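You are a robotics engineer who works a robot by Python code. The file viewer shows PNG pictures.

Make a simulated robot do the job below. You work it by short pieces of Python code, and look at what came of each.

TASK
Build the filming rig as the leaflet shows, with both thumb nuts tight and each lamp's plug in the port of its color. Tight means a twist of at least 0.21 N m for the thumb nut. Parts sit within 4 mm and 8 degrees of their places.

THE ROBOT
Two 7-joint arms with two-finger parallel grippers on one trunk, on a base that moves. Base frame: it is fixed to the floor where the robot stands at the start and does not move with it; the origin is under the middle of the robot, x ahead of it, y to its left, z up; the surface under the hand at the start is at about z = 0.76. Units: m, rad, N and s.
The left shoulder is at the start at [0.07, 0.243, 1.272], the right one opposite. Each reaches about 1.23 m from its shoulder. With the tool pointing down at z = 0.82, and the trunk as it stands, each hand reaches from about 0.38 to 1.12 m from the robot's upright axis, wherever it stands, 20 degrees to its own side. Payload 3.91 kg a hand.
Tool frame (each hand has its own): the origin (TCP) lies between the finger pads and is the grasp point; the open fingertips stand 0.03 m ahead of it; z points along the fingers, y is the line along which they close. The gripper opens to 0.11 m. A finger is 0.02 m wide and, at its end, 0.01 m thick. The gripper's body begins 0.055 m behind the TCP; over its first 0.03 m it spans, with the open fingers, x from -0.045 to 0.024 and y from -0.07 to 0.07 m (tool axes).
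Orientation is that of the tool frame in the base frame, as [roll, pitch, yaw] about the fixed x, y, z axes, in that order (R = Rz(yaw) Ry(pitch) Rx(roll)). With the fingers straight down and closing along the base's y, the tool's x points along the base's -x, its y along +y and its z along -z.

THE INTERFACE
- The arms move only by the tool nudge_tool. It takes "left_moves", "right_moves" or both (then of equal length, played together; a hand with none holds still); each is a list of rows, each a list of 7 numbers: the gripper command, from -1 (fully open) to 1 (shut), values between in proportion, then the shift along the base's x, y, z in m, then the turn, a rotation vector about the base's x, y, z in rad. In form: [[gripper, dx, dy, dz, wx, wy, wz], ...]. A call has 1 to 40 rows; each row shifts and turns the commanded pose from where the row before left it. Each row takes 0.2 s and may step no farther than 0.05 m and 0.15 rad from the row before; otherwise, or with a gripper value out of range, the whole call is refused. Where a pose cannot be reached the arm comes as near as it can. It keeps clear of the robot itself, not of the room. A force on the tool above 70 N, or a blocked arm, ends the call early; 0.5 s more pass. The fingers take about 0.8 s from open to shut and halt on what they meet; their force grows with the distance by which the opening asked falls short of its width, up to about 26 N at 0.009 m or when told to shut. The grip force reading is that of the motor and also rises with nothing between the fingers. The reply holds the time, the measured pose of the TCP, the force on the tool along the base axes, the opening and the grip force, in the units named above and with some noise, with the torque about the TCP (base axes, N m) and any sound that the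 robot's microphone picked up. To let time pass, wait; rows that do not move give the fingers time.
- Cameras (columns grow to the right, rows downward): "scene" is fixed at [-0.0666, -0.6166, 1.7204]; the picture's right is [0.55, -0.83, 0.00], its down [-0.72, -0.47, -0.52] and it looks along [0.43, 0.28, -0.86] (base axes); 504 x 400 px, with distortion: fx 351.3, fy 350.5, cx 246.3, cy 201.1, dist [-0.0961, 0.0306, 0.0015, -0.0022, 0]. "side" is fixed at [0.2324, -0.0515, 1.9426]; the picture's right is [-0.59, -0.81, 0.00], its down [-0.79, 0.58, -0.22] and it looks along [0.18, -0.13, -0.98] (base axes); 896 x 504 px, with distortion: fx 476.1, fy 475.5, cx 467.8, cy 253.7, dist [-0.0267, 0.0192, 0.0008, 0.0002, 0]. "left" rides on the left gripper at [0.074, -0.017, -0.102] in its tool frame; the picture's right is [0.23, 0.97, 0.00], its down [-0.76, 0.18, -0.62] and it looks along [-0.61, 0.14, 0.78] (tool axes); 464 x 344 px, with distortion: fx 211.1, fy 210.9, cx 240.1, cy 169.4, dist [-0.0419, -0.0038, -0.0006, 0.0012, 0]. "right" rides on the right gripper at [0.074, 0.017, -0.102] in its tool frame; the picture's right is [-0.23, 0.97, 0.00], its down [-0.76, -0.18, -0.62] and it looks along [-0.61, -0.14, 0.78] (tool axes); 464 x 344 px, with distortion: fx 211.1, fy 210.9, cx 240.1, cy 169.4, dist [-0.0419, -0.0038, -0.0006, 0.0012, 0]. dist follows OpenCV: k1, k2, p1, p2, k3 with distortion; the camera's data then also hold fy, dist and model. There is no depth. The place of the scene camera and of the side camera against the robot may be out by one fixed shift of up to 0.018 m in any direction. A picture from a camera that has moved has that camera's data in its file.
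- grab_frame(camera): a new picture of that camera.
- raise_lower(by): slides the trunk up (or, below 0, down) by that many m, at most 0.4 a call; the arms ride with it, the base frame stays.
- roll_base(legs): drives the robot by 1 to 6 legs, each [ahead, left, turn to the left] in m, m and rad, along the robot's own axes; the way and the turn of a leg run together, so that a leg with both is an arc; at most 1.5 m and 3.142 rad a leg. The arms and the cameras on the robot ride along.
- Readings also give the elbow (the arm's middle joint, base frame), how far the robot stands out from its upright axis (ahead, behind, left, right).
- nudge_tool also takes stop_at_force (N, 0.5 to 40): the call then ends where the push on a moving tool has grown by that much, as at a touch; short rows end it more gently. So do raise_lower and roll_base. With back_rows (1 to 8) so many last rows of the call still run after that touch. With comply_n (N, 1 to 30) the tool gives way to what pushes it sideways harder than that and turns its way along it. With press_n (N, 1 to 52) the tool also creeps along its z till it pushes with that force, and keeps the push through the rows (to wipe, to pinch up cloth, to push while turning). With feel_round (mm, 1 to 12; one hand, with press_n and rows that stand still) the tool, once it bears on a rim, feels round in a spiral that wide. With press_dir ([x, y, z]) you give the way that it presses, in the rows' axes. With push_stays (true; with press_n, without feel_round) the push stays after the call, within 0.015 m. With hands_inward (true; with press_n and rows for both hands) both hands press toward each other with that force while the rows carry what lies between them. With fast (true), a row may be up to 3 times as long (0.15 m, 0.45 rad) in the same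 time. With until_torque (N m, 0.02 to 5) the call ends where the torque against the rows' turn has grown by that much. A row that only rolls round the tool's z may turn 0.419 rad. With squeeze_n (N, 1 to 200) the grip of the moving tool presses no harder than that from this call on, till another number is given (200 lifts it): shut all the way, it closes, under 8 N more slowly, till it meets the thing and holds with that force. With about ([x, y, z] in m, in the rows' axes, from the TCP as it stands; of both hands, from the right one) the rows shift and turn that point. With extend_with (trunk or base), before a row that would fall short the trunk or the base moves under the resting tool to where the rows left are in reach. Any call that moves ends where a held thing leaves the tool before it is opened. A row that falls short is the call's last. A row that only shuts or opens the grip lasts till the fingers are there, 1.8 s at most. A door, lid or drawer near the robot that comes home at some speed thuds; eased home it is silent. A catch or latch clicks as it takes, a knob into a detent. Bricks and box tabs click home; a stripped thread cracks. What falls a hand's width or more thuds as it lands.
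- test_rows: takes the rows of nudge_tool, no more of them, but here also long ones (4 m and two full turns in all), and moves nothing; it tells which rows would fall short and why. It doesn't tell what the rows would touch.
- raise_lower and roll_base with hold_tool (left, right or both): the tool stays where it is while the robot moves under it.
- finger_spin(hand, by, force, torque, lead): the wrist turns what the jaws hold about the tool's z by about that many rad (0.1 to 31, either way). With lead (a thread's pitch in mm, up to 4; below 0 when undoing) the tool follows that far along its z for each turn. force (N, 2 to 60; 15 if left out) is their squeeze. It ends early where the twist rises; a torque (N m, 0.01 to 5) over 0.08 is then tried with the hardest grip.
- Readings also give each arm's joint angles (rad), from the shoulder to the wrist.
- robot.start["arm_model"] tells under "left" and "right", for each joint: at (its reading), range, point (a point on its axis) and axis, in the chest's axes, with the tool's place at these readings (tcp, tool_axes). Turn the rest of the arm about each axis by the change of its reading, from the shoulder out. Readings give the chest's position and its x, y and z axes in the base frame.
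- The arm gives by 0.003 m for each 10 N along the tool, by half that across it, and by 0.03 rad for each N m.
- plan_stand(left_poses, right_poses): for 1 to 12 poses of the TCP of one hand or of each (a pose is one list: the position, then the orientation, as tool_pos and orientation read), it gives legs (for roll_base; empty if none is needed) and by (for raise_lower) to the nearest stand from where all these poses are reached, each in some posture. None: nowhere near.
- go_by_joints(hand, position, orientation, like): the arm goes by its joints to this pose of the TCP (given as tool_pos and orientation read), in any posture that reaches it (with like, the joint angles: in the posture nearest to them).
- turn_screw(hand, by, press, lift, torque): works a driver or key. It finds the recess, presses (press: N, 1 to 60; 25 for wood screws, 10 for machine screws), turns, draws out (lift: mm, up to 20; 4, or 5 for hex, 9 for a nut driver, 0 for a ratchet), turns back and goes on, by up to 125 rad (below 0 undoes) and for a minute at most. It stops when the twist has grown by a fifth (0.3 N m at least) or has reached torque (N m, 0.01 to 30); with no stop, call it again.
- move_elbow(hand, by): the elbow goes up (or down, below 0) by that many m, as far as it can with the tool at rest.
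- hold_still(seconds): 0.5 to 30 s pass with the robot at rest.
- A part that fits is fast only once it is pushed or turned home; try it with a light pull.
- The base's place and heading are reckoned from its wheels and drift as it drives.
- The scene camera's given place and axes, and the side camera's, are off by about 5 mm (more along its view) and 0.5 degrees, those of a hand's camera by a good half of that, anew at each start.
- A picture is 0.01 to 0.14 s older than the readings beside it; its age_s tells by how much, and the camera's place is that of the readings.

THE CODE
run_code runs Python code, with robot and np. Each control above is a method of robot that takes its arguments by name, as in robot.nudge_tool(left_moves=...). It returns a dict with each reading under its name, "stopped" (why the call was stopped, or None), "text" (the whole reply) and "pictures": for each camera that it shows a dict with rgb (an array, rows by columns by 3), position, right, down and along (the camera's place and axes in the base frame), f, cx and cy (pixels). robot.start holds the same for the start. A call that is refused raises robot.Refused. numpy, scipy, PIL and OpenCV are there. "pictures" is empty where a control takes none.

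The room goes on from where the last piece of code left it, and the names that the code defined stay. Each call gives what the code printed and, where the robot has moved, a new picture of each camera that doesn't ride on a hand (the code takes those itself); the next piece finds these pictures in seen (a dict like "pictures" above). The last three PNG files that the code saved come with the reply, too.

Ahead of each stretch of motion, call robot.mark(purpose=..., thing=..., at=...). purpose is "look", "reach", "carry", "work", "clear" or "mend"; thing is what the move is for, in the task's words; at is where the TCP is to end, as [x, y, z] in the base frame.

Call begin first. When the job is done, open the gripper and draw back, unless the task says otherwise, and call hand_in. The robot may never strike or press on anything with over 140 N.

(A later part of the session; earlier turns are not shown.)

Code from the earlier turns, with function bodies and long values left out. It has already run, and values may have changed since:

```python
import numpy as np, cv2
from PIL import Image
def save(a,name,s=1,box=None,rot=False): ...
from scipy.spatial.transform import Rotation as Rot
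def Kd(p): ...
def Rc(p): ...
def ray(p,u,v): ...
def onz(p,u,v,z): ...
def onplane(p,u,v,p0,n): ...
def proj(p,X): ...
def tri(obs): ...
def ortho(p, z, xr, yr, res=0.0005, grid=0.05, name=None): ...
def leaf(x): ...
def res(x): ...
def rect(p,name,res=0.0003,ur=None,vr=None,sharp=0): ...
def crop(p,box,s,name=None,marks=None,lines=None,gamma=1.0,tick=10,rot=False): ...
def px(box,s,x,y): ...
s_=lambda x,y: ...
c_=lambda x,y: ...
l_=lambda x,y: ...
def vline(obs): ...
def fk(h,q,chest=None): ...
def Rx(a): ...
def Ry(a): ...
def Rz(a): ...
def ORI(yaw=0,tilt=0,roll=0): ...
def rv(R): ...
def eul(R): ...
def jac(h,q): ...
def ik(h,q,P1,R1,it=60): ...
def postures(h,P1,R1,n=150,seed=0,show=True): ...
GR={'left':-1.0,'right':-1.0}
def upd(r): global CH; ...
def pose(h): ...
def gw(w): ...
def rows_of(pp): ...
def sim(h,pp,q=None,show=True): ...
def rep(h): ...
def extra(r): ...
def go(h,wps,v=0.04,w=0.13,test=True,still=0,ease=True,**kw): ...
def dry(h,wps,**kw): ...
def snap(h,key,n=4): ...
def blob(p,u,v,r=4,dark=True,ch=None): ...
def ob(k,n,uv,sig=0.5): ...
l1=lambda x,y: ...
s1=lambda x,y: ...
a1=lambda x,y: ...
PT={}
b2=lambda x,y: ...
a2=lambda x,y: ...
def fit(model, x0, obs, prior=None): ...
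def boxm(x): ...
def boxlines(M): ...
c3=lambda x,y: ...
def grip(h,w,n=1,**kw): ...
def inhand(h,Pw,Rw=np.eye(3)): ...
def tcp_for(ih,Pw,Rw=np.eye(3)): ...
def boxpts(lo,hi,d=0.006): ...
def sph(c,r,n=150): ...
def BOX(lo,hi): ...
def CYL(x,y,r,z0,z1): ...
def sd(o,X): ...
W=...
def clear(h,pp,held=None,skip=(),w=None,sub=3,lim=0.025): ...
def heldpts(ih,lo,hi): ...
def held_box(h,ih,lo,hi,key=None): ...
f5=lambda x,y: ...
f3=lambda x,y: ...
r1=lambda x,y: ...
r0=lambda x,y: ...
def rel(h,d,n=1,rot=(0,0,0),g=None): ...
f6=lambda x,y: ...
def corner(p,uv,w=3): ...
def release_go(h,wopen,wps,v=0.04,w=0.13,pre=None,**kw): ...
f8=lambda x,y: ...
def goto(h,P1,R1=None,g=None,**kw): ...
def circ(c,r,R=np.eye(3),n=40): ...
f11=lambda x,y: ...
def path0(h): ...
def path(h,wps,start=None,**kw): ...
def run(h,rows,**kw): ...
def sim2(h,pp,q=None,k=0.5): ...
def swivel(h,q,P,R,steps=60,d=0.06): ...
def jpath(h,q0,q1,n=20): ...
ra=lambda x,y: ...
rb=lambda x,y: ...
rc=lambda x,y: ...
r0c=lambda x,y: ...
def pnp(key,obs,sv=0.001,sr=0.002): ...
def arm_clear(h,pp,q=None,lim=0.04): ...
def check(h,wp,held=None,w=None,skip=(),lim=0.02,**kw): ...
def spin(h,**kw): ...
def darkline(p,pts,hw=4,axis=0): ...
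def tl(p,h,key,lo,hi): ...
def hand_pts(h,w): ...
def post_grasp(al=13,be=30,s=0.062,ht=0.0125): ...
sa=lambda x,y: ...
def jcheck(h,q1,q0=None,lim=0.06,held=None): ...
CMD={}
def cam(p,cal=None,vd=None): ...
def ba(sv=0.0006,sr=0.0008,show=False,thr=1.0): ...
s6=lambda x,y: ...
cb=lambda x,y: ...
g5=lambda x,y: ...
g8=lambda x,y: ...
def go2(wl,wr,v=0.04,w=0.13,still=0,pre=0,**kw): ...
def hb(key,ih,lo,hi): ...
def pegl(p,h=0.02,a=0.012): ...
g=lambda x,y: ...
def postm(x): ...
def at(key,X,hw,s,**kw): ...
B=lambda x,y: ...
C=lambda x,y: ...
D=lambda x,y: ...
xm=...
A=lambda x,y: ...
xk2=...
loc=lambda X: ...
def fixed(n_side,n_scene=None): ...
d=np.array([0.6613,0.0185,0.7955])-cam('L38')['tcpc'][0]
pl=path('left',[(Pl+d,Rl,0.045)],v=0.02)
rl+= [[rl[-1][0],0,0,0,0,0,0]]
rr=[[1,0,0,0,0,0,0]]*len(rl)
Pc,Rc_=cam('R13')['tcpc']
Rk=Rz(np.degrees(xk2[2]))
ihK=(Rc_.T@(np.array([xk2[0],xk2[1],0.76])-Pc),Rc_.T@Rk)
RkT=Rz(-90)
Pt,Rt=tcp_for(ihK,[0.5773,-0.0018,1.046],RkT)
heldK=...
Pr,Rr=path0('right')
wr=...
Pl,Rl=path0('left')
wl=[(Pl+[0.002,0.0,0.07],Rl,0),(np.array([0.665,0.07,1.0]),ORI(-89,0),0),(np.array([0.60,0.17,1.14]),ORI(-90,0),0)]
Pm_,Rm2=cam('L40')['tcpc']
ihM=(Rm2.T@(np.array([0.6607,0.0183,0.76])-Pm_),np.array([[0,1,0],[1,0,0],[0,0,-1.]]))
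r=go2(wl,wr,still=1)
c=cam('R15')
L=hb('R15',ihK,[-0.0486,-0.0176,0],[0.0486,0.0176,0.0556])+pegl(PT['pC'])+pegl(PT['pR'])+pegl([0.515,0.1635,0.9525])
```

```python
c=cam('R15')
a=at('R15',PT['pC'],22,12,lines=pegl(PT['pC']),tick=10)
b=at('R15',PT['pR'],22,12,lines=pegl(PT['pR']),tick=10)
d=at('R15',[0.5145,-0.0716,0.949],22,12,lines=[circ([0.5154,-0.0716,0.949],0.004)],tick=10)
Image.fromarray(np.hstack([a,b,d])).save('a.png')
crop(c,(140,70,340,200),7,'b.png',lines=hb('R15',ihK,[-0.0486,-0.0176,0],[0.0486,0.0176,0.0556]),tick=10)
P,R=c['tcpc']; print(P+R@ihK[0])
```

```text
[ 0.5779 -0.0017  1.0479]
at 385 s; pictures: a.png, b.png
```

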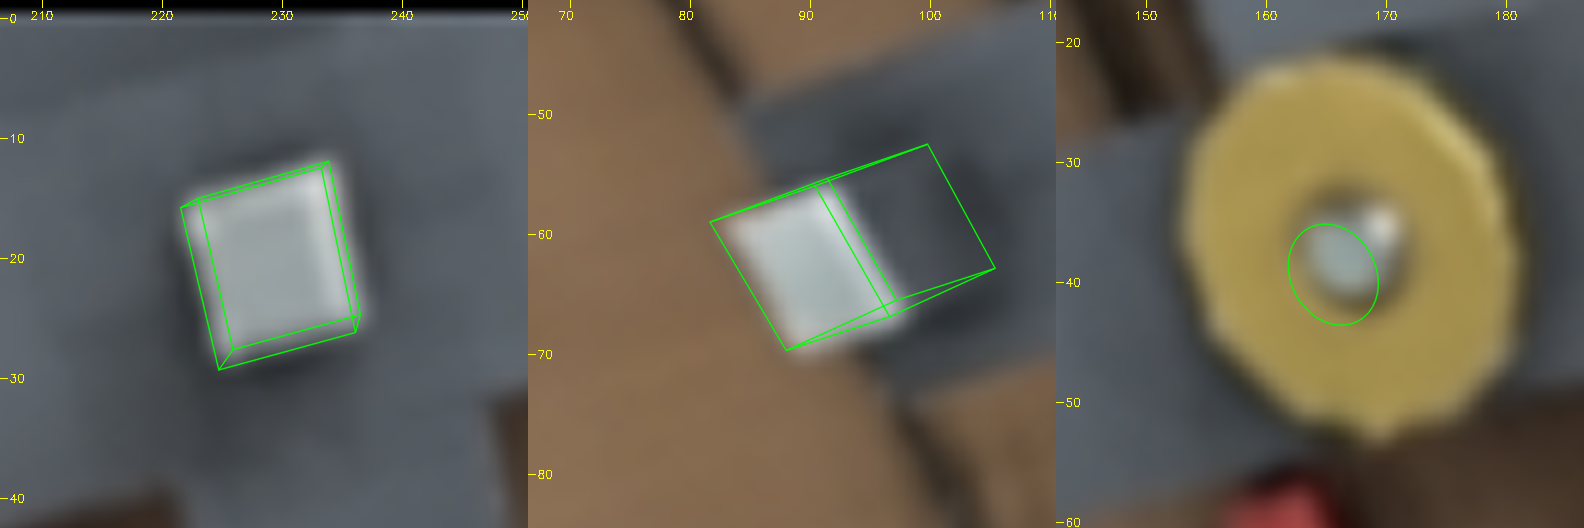

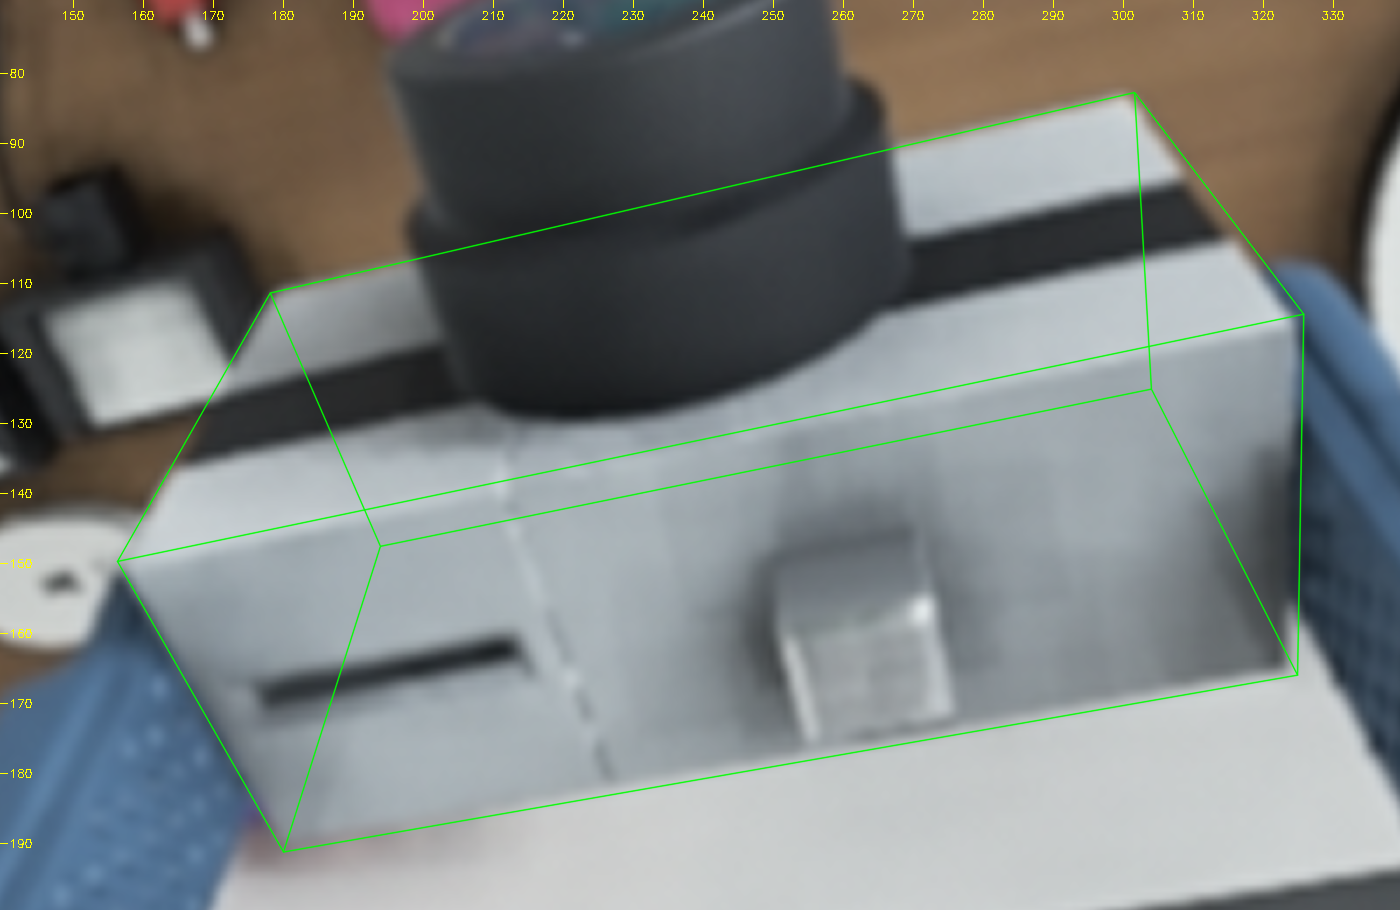

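```python
robot.mark(purpose='work',thing='press camera onto the post',at=[0.5775,-0.002,1.077])
rows=[[1,-0.0007,0.0005,-0.005,0.002,0,-0.002]]+[[1,0,0,-0.004,0,0,0]]*7
r=run('right',rows,stop_at_force=7)
print(r['stopped']); P,R=pose('right'); print(P+R@ihK[0])
```

```text
>> heard: snap | stopped in row 8 (right hand): the force on the tool changed by as much as was asked; the commanded pose now lies on the row's line, as far along as the tool got
right t 387.0 P [ 0.5794 -0.0011  1.0769] z [ 0.002 -0.001 -1.   ] y [-0.001  1.    -0.001] F [-0.2, -0.6, -2.0] T [-0.03, -0.01, 0.02] w 0.0959 gf 25.8
   q [0.956, 0.686, -1.265, 2.171, 1.112, -1.737, 1.367] el [0.4351, -0.4803, 1.2062] chest [0.0137, 0.0799, 1.449]
   err mm [2.1 0.8 0. ] mrad [-2.6 -2.   2.6]
stopped in row 8 (right hand): the force on the tool changed by as much as was asked; the commanded pose now lies on the row's line, as far along as the tool got
[ 0.5788 -0.0005  1.0176]
at 387 s; pictures: scene, side
```

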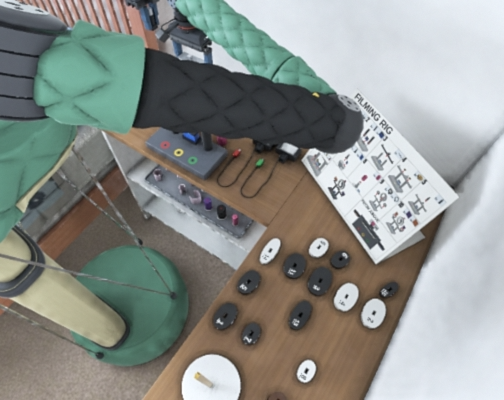

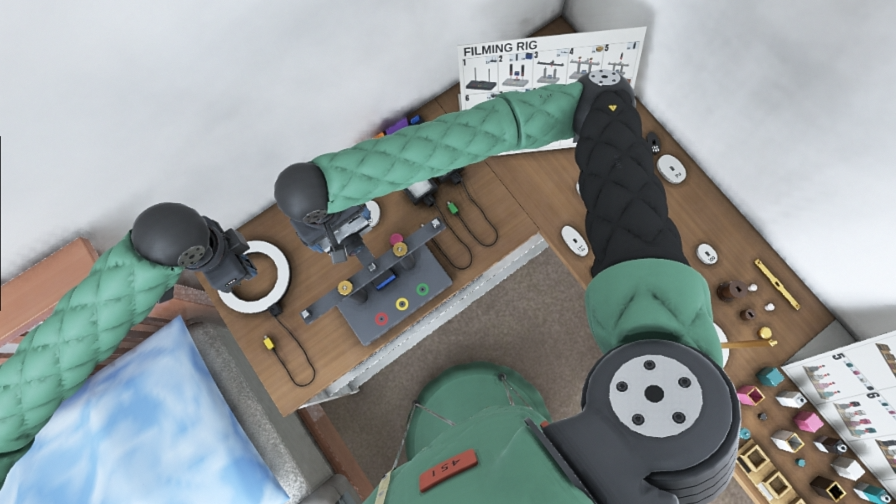

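```python
snap('right','R16')
r=run('right',[[1,0,0,0.001,0,0,0],[1,0,0,0,0,0,0],[1,0,0,0,0,0,0],[1,0,0,0,0,0,0]])
print(r.get('right_mean force'))
snap('right','R17')
for k in('R16','R17'): 
    P,R=cam(k)['tcpc']; print(P+R@ihK[0])
Image.fromarray(np.hstack([at(k,PT['pC'],22,12,lines=pegl(PT['pC']),tick=10) for k in('R16','R17')])).save('a.png')
```

```text
right t 387.9 P [ 0.5793 -0.0012  1.0769] z [ 0.004 -0.001 -1.   ] y [-0.001  1.    -0.001] F [4.0, 0.4, -5.0] T [0.0, -0.08, -0.02] w 0.0959 gf 25.7
   q [0.955, 0.688, -1.265, 2.173, 1.11, -1.735, 1.368] el [0.4351, -0.4803, 1.2062] chest [0.0154, 0.08, 1.4502]
   err mm [ 2.   0.7 -1. ] mrad [-2.6 -4.   2.6]
[3.23, 0.79, -5.2]
[ 0.5783 -0.0009  1.0173]
[ 0.5783 -0.001   1.0173]
at 388 s; pictures: scene, side, a.png
```

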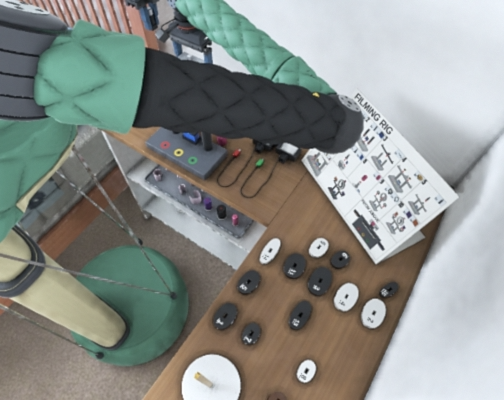

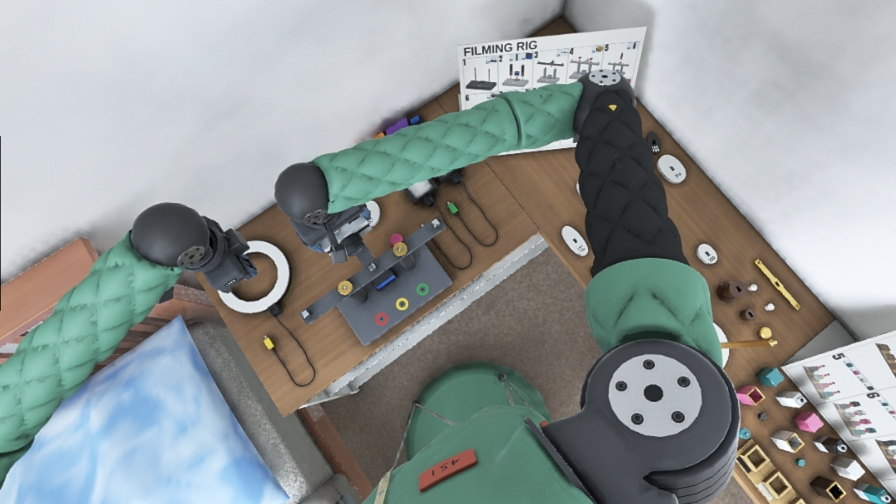

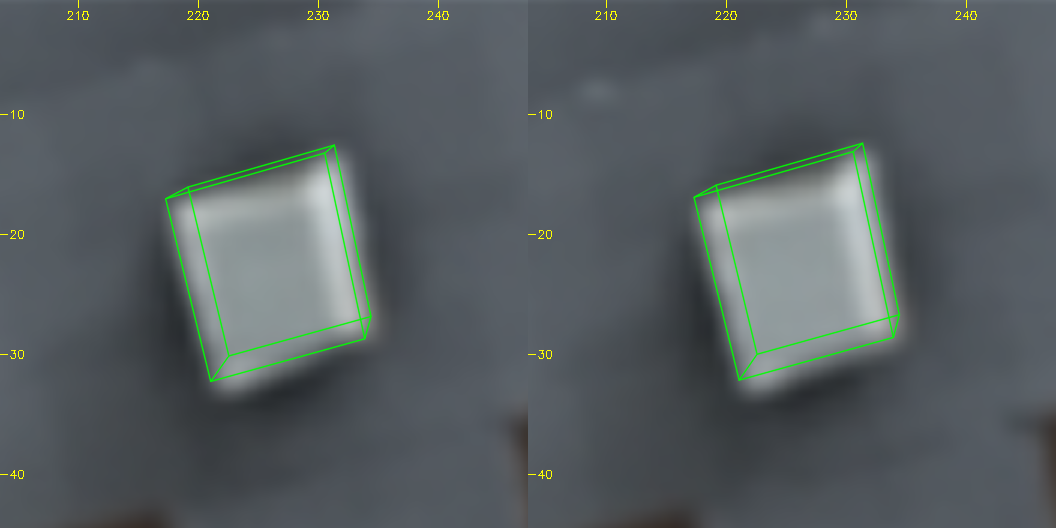

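```python
fixed('S9','C7')
X1,e=tri([(cam('S8'),457.5,45.0),(cam('C6'),357.2,88.5)]); print(X1,e)
X2,e=tri([(cam('S8'),646.0,26.5),(cam('C7'),457.5,196.0)]); print(X2,e)
print({k:(v.min(0).round(3),v.max(0).round(3)) for k,v in hand_pts('right',0.01).items()})
crop(cam('C7'),(280,60,480,280),4,'a.png',marks=[X1,X2,PT['lbl'],PT['lbr']],tick=20)
crop(cam('L37'),(180,20,420,160),5,'b.png',marks=[X1,X2,PT['lbl'],PT['lbr']],tick=20)
```

```text
[ 0.7955 -0.4312  1.02  ] [array([-0. , -0.1]), array([-0.1,  0.1])]
[ 0.584  -0.7893  1.0253] [array([-0.1,  0.2]), array([ 0.2, -0. ])]
{'fingers': (array([-0.011, -0.023, -0.055]), array([0.011, 0.023, 0.03 ])), 'body': (array([-0.052, -0.057, -0.242]), array([ 0.052,  0.057, -0.055])), 'cam': (array([ 0.055, -0.005, -0.135]), array([ 0.102,  0.039, -0.087]))}
at 388 s; pictures: a.png, b.png
```

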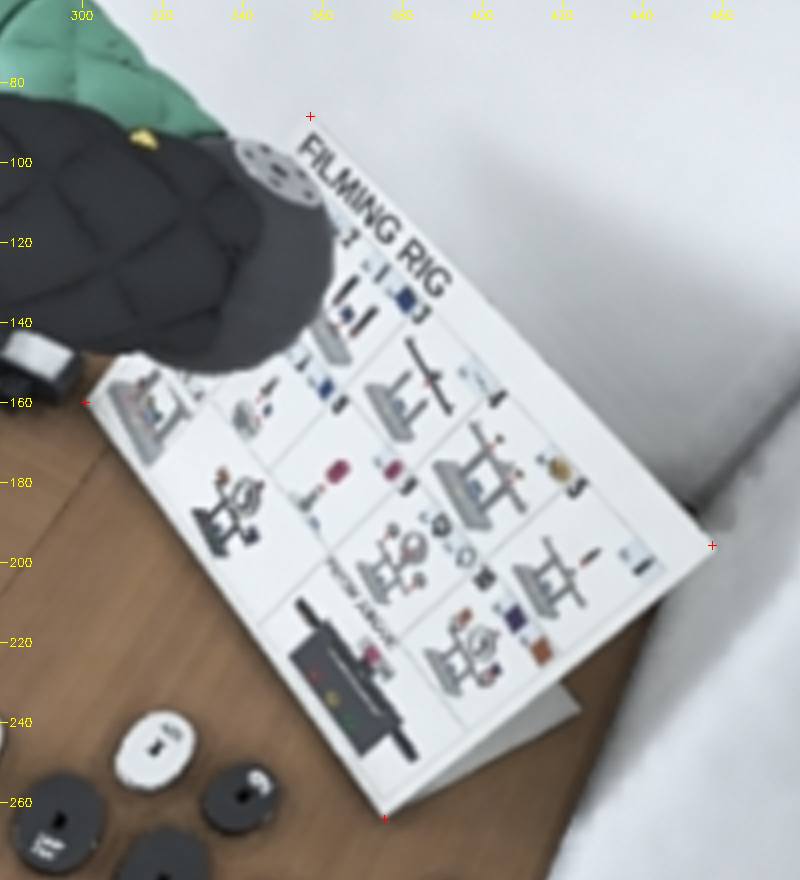

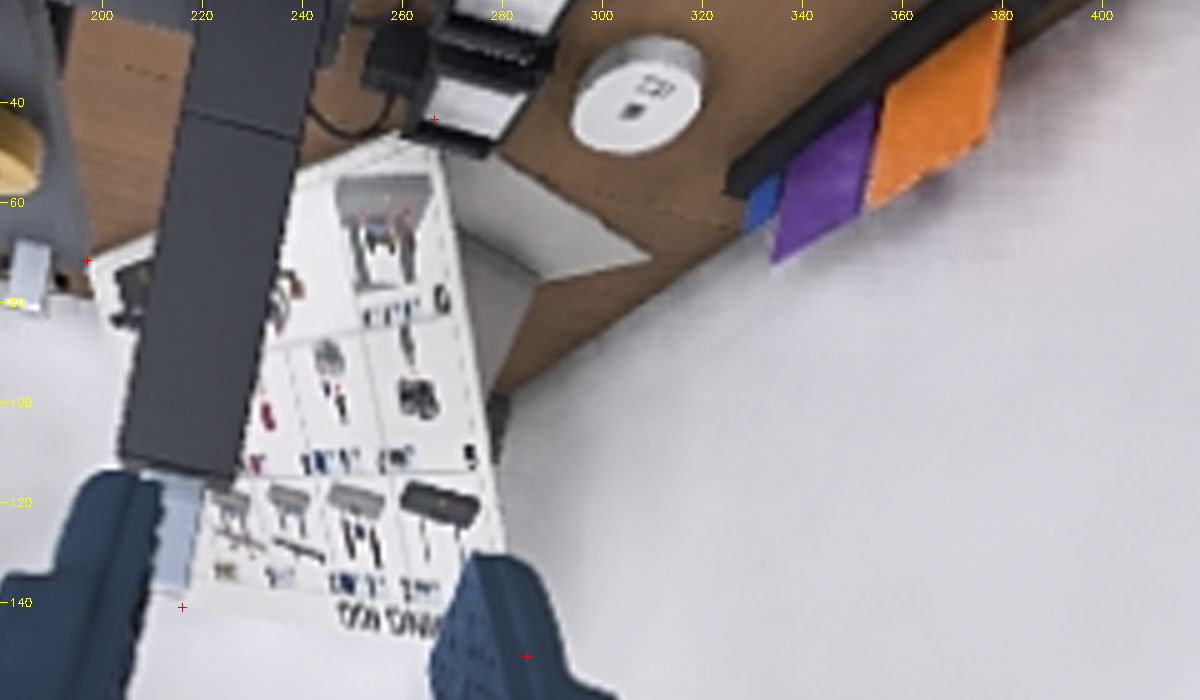

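```python
def sd(o,X):
    d=X-o[1]
    if o[0]=='o': d=d@o[3]
    q=np.abs(d)-o[2] if o[0] in 'bo' else np.c_[np.hypot(d[:,0],d[:,1]),np.abs(d[:,2])]-o[2]
    return np.linalg.norm(np.maximum(q,0),axis=1)+np.minimum(q.max(1),0)
bl,br=PT['lbl'],PT['lbr']; e1=(br-bl+X2-X1)/2; e2=(X1-bl+X2-br)/2; a=np.linalg.norm(e1); b=np.linalg.norm(e2); e1/=a; e2-=e1*(e1@e2); e2/=np.linalg.norm(e2)
W['leaflet']=('o',(bl+br+X1+X2)/4,np.array([a/2,b/2,0.003]),np.c_[e1,e2,np.cross(e1,e2)])
W['camB']=BOX([0.5597,-0.0504,1.0176],[0.5949,0.0468,1.0732]); W['lens']=BOX([0.532,-0.023,1.024],[0.56,0.019,1.067]); W['camP']=BOX([0.571,0.004,1.073],[0.583,0.016,1.086])
W['post']=BOX([0.566,-0.013,0.932],[0.589,0.0095,1.0176])
print(W['wall'],W['filters'])
W['wall']=BOX([0.8605,-1,0],[1,1,2])
card=np.array([0.8225,-0.3037,0.798])
Pr,Rr=path0('right')
for yaw in (90,-90):
  for tl in (0,15,-15):
    R=Ry(-14)@ORI(yaw,tl); tip=card-[0,0,0.007]; P=tip-0.03*R[:,2]
    print('--- yaw',yaw,'tilt',tl,P.round(4),R[:,2].round(3))
    wr=[(Pr+[0,0,0.05],Rr,0.11),(np.array([0.66,-0.2,1.10]),Ry(-7)@ORI(yaw/2,0),0.05),(P+[-0.01,0,0.08],R,0.02),(P,R,0.02)]
    check('right',wr,lim=0.03,skip=('camB','camP'))
```

```text
('b', array([0.929, 0.   , 1.   ]), array([0.071, 1.   , 1.   ])) ('b', array([ 0.8241, -0.2142,  0.792 ]), array([0.0035, 0.067 , 0.032 ]))
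--- yaw 90 tilt 0 [ 0.8152 -0.3037  0.8201] [ 0.242  0.    -0.97 ]
18 rows every row is in reach
  clr ('cam', 'leaflet') -2.4 at [ 0.815 -0.304  0.82 ]
  clr ('body', 'wall') 4.2 at [ 0.815 -0.304  0.82 ]
  clr ('fingers', 'filters') 11.5 at [ 0.814 -0.304  0.83 ]
  clr ('fingers', 'rack') 12.2 at [ 0.815 -0.304  0.82 ]
  clr ('fingers', 'wall') 15.2 at [ 0.815 -0.304  0.82 ]
  clr ('fingers', 'table') 25.9 at [ 0.815 -0.304  0.82 ]
sim2 elbow min [ 0.3473 -0.6065  1.2177] max [ 0.4558 -0.4803  1.3133] err 0.0 q [ 0.95  0.84 -1.49  1.42  1.03 -0.94 -0.84]
  arm []
--- yaw 90 tilt 15 [ 0.8155 -0.3115  0.8191] [ 0.234  0.259 -0.937]
18 rows every row is in reach
  clr ('cam', 'leaflet') -3.0 at [ 0.801 -0.308  0.905]
  clr ('body', 'wall') 2.0 at [ 0.815 -0.311  0.819]
  clr ('body', 'leaflet') 6.8 at [ 0.815 -0.311  0.819]
  clr ('fingers', 'rack') 9.8 at [ 0.815 -0.311  0.819]
  clr ('fingers', 'filters') 13.8 at [ 0.812 -0.311  0.846]
  clr ('fingers', 'wall') 14.3 at [ 0.815 -0.311  0.819]
  clr ('fingers', 'table') 23.7 at [ 0.815 -0.311  0.819]
sim2 elbow min [ 0.3344 -0.6109  1.2178] max [ 0.4559 -0.4803  1.3137] err 0.0 q [ 0.89  0.88 -1.4   1.36  1.36 -0.8  -1.17]
  arm [(('fore', 'leaflet'), 13)]
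--- yaw 90 tilt -15 [ 0.8155 -0.2959  0.8191] [ 0.234 -0.259 -0.937]
18 rows every row is in reach
  clr ('body', 'wall') 2.0 at [ 0.815 -0.296  0.819]
  clr ('fingers', 'filters') 2.9 at [ 0.815 -0.296  0.819]
  clr ('fingers', 'rack') 9.8 at [ 0.815 -0.296  0.819]
  clr ('fingers', 'wall') 14.3 at [ 0.815 -0.296  0.819]
  clr ('fingers', 'table') 23.7 at [ 0.815 -0.296  0.819]
  clr ('cam', 'leaflet') 28.7 at [ 0.815 -0.296  0.819]
sim2 elbow min [ 0.352  -0.6035  1.2177] max [ 0.4557 -0.4803  1.3131] err 0.0 q [ 1.    0.78 -1.58  1.43  0.81 -1.14 -0.64]
  arm []
--- yaw -90 tilt 0 [ 0.8152 -0.3037  0.8201] [ 0.242  0.    -0.97 ]
18 rows every row is in reach
  clr ('body', 'wall') 4.2 at [ 0.815 -0.304  0.82 ]
  clr ('fingers', 'filters') 11.5 at [ 0.814 -0.304  0.83 ]
  clr ('fingers', 'rack') 12.2 at [ 0.815 -0.304  0.82 ]
  clr ('fingers', 'wall') 15.2 at [ 0.815 -0.304  0.82 ]
  clr ('fingers', 'table') 25.9 at [ 0.815 -0.304  0.82 ]
  clr ('cam', 'wall') 28.5 at [ 0.815 -0.304  0.82 ]
sim2 elbow min [ 0.3284 -0.5993  1.1594] max [ 0.4558 -0.4803  1.274 ] err 0.0 q [ 0.71  0.8  -1.11  1.42  0.89 -1.09  2.18]
  arm []
--- yaw -90 tilt 15 [ 0.8155 -0.2959  0.8191] [ 0.234 -0.259 -0.937]
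18 rows every row is in reach
  clr ('body', 'wall') 2.0 at [ 0.815 -0.296  0.819]
  clr ('fingers', 'filters') 2.9 at [ 0.815 -0.296  0.819]
  clr ('fingers', 'rack') 9.8 at [ 0.815 -0.296  0.819]
  clr ('fingers', 'wall') 14.3 at [ 0.815 -0.296  0.819]
  clr ('cam', 'wall') 21.1 at [ 0.815 -0.296  0.819]
  clr ('fingers', 'table') 23.7 at [ 0.815 -0.296  0.819]
sim2 elbow min [ 0.3358 -0.5975  1.1545] max [ 0.4557 -0.4803  1.2739] err 0.0 q [ 0.75  0.75 -1.18  1.43  0.65 -1.27  2.35]
  arm []
--- yaw -90 tilt -15 [ 0.8155 -0.3115  0.8191] [ 0.234  0.259 -0.937]
18 rows every row is in reach
  clr ('body', 'wall') 2.0 at [ 0.815 -0.311  0.819]
  clr ('body', 'leaflet') 7.3 at [ 0.815 -0.311  0.819]
  clr ('fingers', 'rack') 9.8 at [ 0.815 -0.311  0.819]
  clr ('fingers', 'filters') 13.8 at [ 0.812 -0.311  0.846]
  clr ('fingers', 'wall') 14.3 at [ 0.815 -0.311  0.819]
  clr ('fingers', 'table') 23.7 at [ 0.815 -0.311  0.819]
sim2 elbow min [ 0.3154 -0.6012  1.1589] max [ 0.4559 -0.4803  1.2743] err 0.0 q [ 0.67  0.83 -1.04  1.36  1.21 -0.95  1.91]
  arm [(('fore', 'leaflet'), 13)]
at 388 s; pictures: scene, side
```

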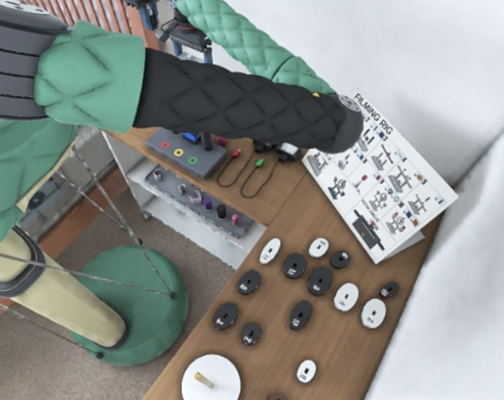

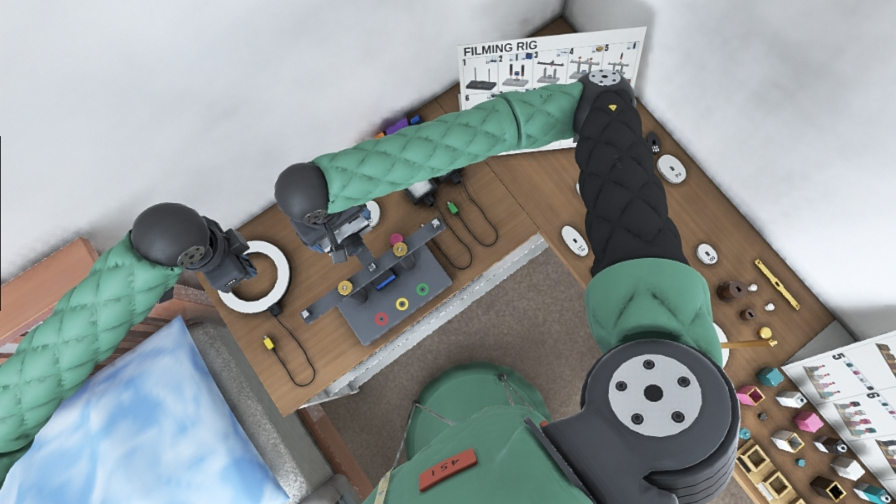

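```python
def both(rl,rr,test=True,**kw):
    n=max(len(rl),len(rr))
    rl=rl+[[rl[-1][0],0,0,0,0,0,0]]*(n-len(rl)); rr=rr+[[rr[-1][0],0,0,0,0,0,0]]*(n-len(rr))
    if test:
        t=robot.test_rows(left_moves=rl,right_moves=rr)
        if 'every row is in reach' not in t['text']: print('NOT RUN',t['text']); return
    st={h:path0(h) for h in('left','right')}
    r=upd(robot.nudge_tool(left_moves=rl,right_moves=rr,**kw)); GR['left']=rl[-1][0];GR['right']=rr[-1][0]
    if r['stopped']: print('STOPPED',r['stopped']); CMD.clear()
    else:
        for h,rows in(('left',rl),('right',rr)):
            P,R=st[h]; P=P.copy()
            for row in rows: P=P+row[1:4]; R=Rot.from_rotvec(row[4:7]).as_matrix()@R
            CMD[h]=(P,R)
    if 'heard' in r['text']: print([l for l in r['text'].split('\n') if 'heard' in l])
    for h in('left','right'): rep(h); print('   err',((pose(h)[0]-path0(h)[0])*1e3).round(1))
    return r
def hold(h,n,g=None): return [[GR[h] if g is None else g,0,0,0,0,0,0]]*n
Rcd=Ry(-15)@ORI(-90,0); Pcd=card-[0,0,0.007]-0.03*Rcd[:,2]
Pr,Rr=path0('right')
g0=GR['right']; GR['right']=-1
wr=[(Pr+[0.002,0,0.05],Rr,0.11),(np.array([0.67,-0.19,1.10]),Ry(-7)@ORI(-45,0),0.06),(Pcd+[-0.02,0,0.11],Rcd,0.03),(Pcd+[-0.004,0,0.04],Rcd,0.022)]
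check('right',wr,lim=0.03)
rr=[[-1,0,0,0,0,0,0]]+rows_of(path('right',wr)); GR['right']=g0
mp=np.array([0.5775,0.0105,1.0852])
Pt,Rt=tcp_for(ihM,mp+[0,0,0.012]); print(Pt,(Rt-ORI(-90,0)).round(3))
pl=path('left',[(Pt,ORI(-90,0),0)],v=0.035); rl=rows_of(pl)
check('left',[(Pt,ORI(-90,0),0)],held=heldpts(ihM,[-0.011,-0.011,0],[0.011,0.011,0.06]),w=0.021,lim=0.03)
print(len(rr),len(rl))
```

```text
17 rows every row is in reach
  clr ('fingers', 'camB') 6.3 at [ 0.577 -0.002  1.083]
  clr ('fingers', 'camP') 8.8 at [ 0.589 -0.022  1.125]
  clr ('body', 'wall') 9.9 at [ 0.811 -0.304  0.86 ]
  clr ('fingers', 'filters') 16.8 at [ 0.811 -0.304  0.86 ]
  clr ('fingers', 'wall') 18.6 at [ 0.811 -0.304  0.86 ]
sim2 elbow min [ 0.3281 -0.5922  1.1751] max [ 0.4563 -0.4802  1.2697] err 0.0 q [ 0.72  0.84 -1.09  1.5   0.89 -1.13  2.21]
  arm []
[0.5775 0.01   1.133 ] [[ 0.  0.  0.]
 [ 0. -0.  0.]
 [ 0.  0.  0.]]
6 rows left hand would fall short: row 4, 5, 6 (row 4: the arm would meet the other arm; short by 0.035 m and 0.0 rad; the last pose is in reach with the trunk moved by -0.25 m; with extend_with the robot looks for a place from which the rows are in reach)
  clr ('held', 'camP') 11.2 at [0.577 0.01  1.133]
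  clr ('fingers', 'camP') 17.5 at [0.577 0.01  1.133]
  clr ('held', 'camB') 24.0 at [0.577 0.01  1.133]
  clr ('fingers', 'camB') 29.8 at [0.577 0.01  1.133]
sim2 elbow min [0.4801 0.5062 1.261 ] max [0.5516 0.6384 1.2684] err 0.0 q [ 1.19  0.41 -1.43  2.05  1.25 -1.72  0.02]
  arm []
18 7
at 388 s; pictures: scene, side
```

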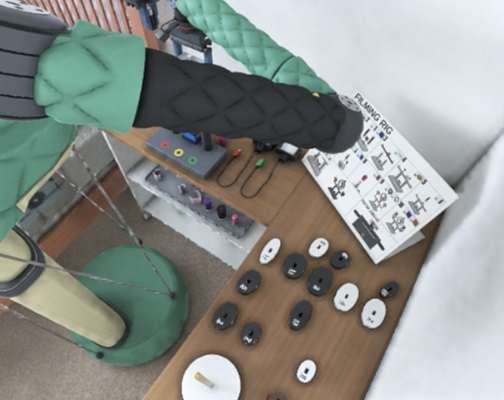

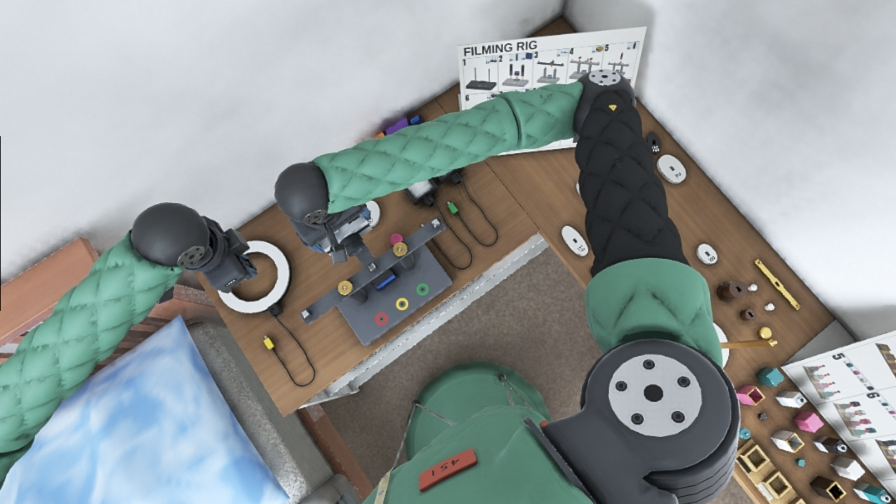

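```python
GR['right']=-1
wr[0]=(Pr+[0.002,0,0.06],Rr,0.11)
rr=[[-1,0,0,0,0,0,0]]+rows_of(path('right',wr)); GR['right']=g0
robot.mark(purpose='reach',thing='card (right hand); microphone carried to the camera (left hand)',at=[0.811,-0.304,0.86])
r=both(hold('left',len(rr)-len(rl))+rl+hold('left',1),rr)
snap('left','L42'); snap('right','R18')
camL=lambda c0: boxlines(boxm([c0[0],c0[1],0,0.0352,0.0972,1.0176,1.0732]))+pegl([c0[0],c0[1]+0.0118,1.0852],h=0.012)
crop(cam('L42'),(130,40,350,220),6,'a.png',lines=camL([0.5775,-0.0013])+hb('L42',ihM,[-0.0108,-0.0108,0],[0.0108,0.0108,0.014]),tick=20)
crop(cam('R18'),(0,0,464,240),3.5,'b.png',lines=boxlines(boxm([0.8225,-0.3037,0,0.003,0.025,0.775,0.798]))+[[[0.8605,y,0.76] for y in np.linspace(-0.5,-0.15,10)]],tick=20)
```

```text
left t 394.1 P [0.5772 0.0097 1.1372] z [ 0.003  0.003 -1.   ] y [ 1.    -0.003  0.003] F [0.1, 0.0, -0.6] T [0.03, 0.0, -0.01] w 0.0209 gf 25.9
   q [1.166, 0.417, -1.395, 2.072, 1.234, -1.749, 0.021] el [0.5421, 0.5057, 1.2578] chest [0.0137, 0.0744, 1.4513]
   err [-0.3 -0.3  4.2]
right t 394.1 P [ 0.8118 -0.3026  0.8595] z [ 0.252  0.    -0.968] y [0.968 0.005 0.252] F [0.1, 0.7, -0.6] T [0.0, 0.01, 0.03] w 0.0215 gf 0.1
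   q [0.675, 0.827, -1.012, 1.525, 0.855, -1.173, 2.19] el [0.3268, -0.541, 1.1589] chest [0.0137, 0.0744, 1.4513]
   err [ 1.1  1.1 -0.5]
at 394 s; pictures: scene, side, a.png, b.png
```

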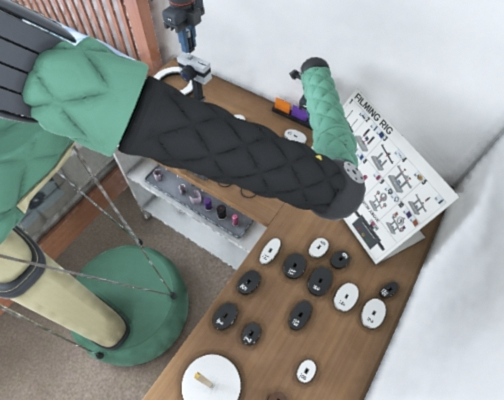

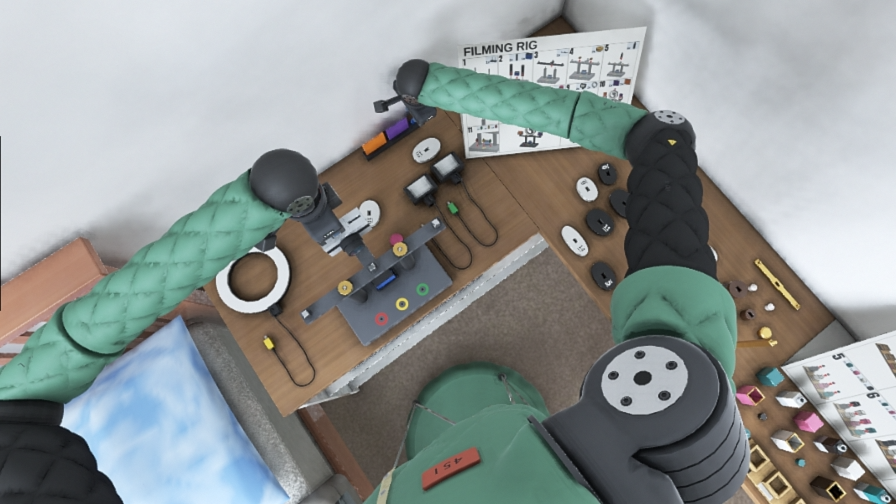

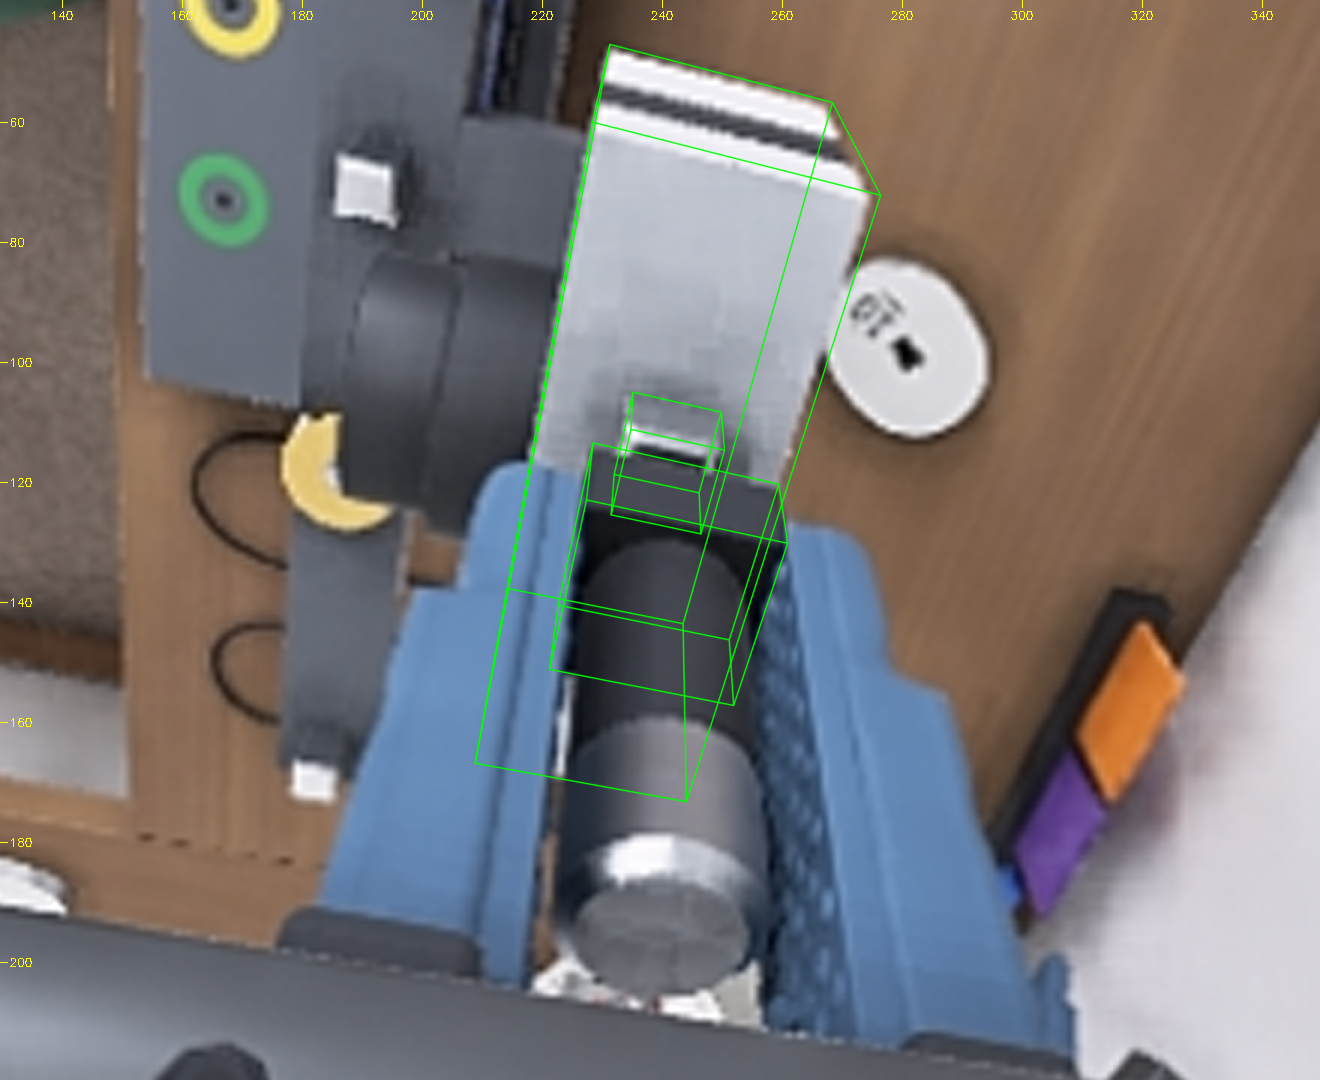

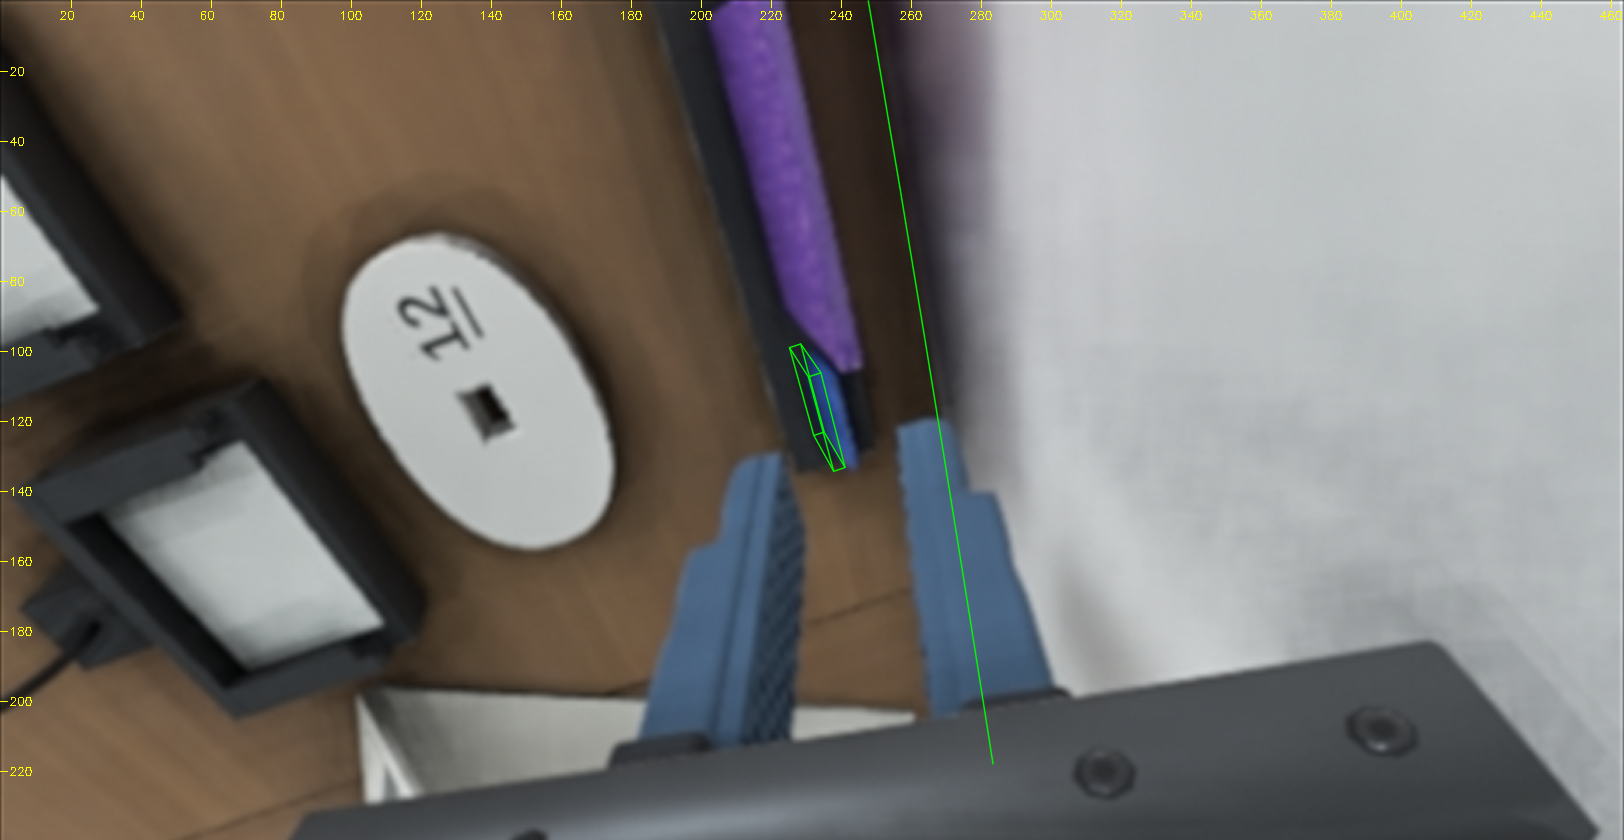

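```python
crop(cam('L42'),(215,40,285,130),12,'a.png',tick=5)
crop(cam('R18'),(200,80,290,150),14,'b.png',tick=5,gamma=0.6)
crop(cam('R18'),(170,0,310,100),9,'c.png',tick=10,gamma=0.5)
```

```text
at 394 s; pictures: a.png, b.png, c.png
```

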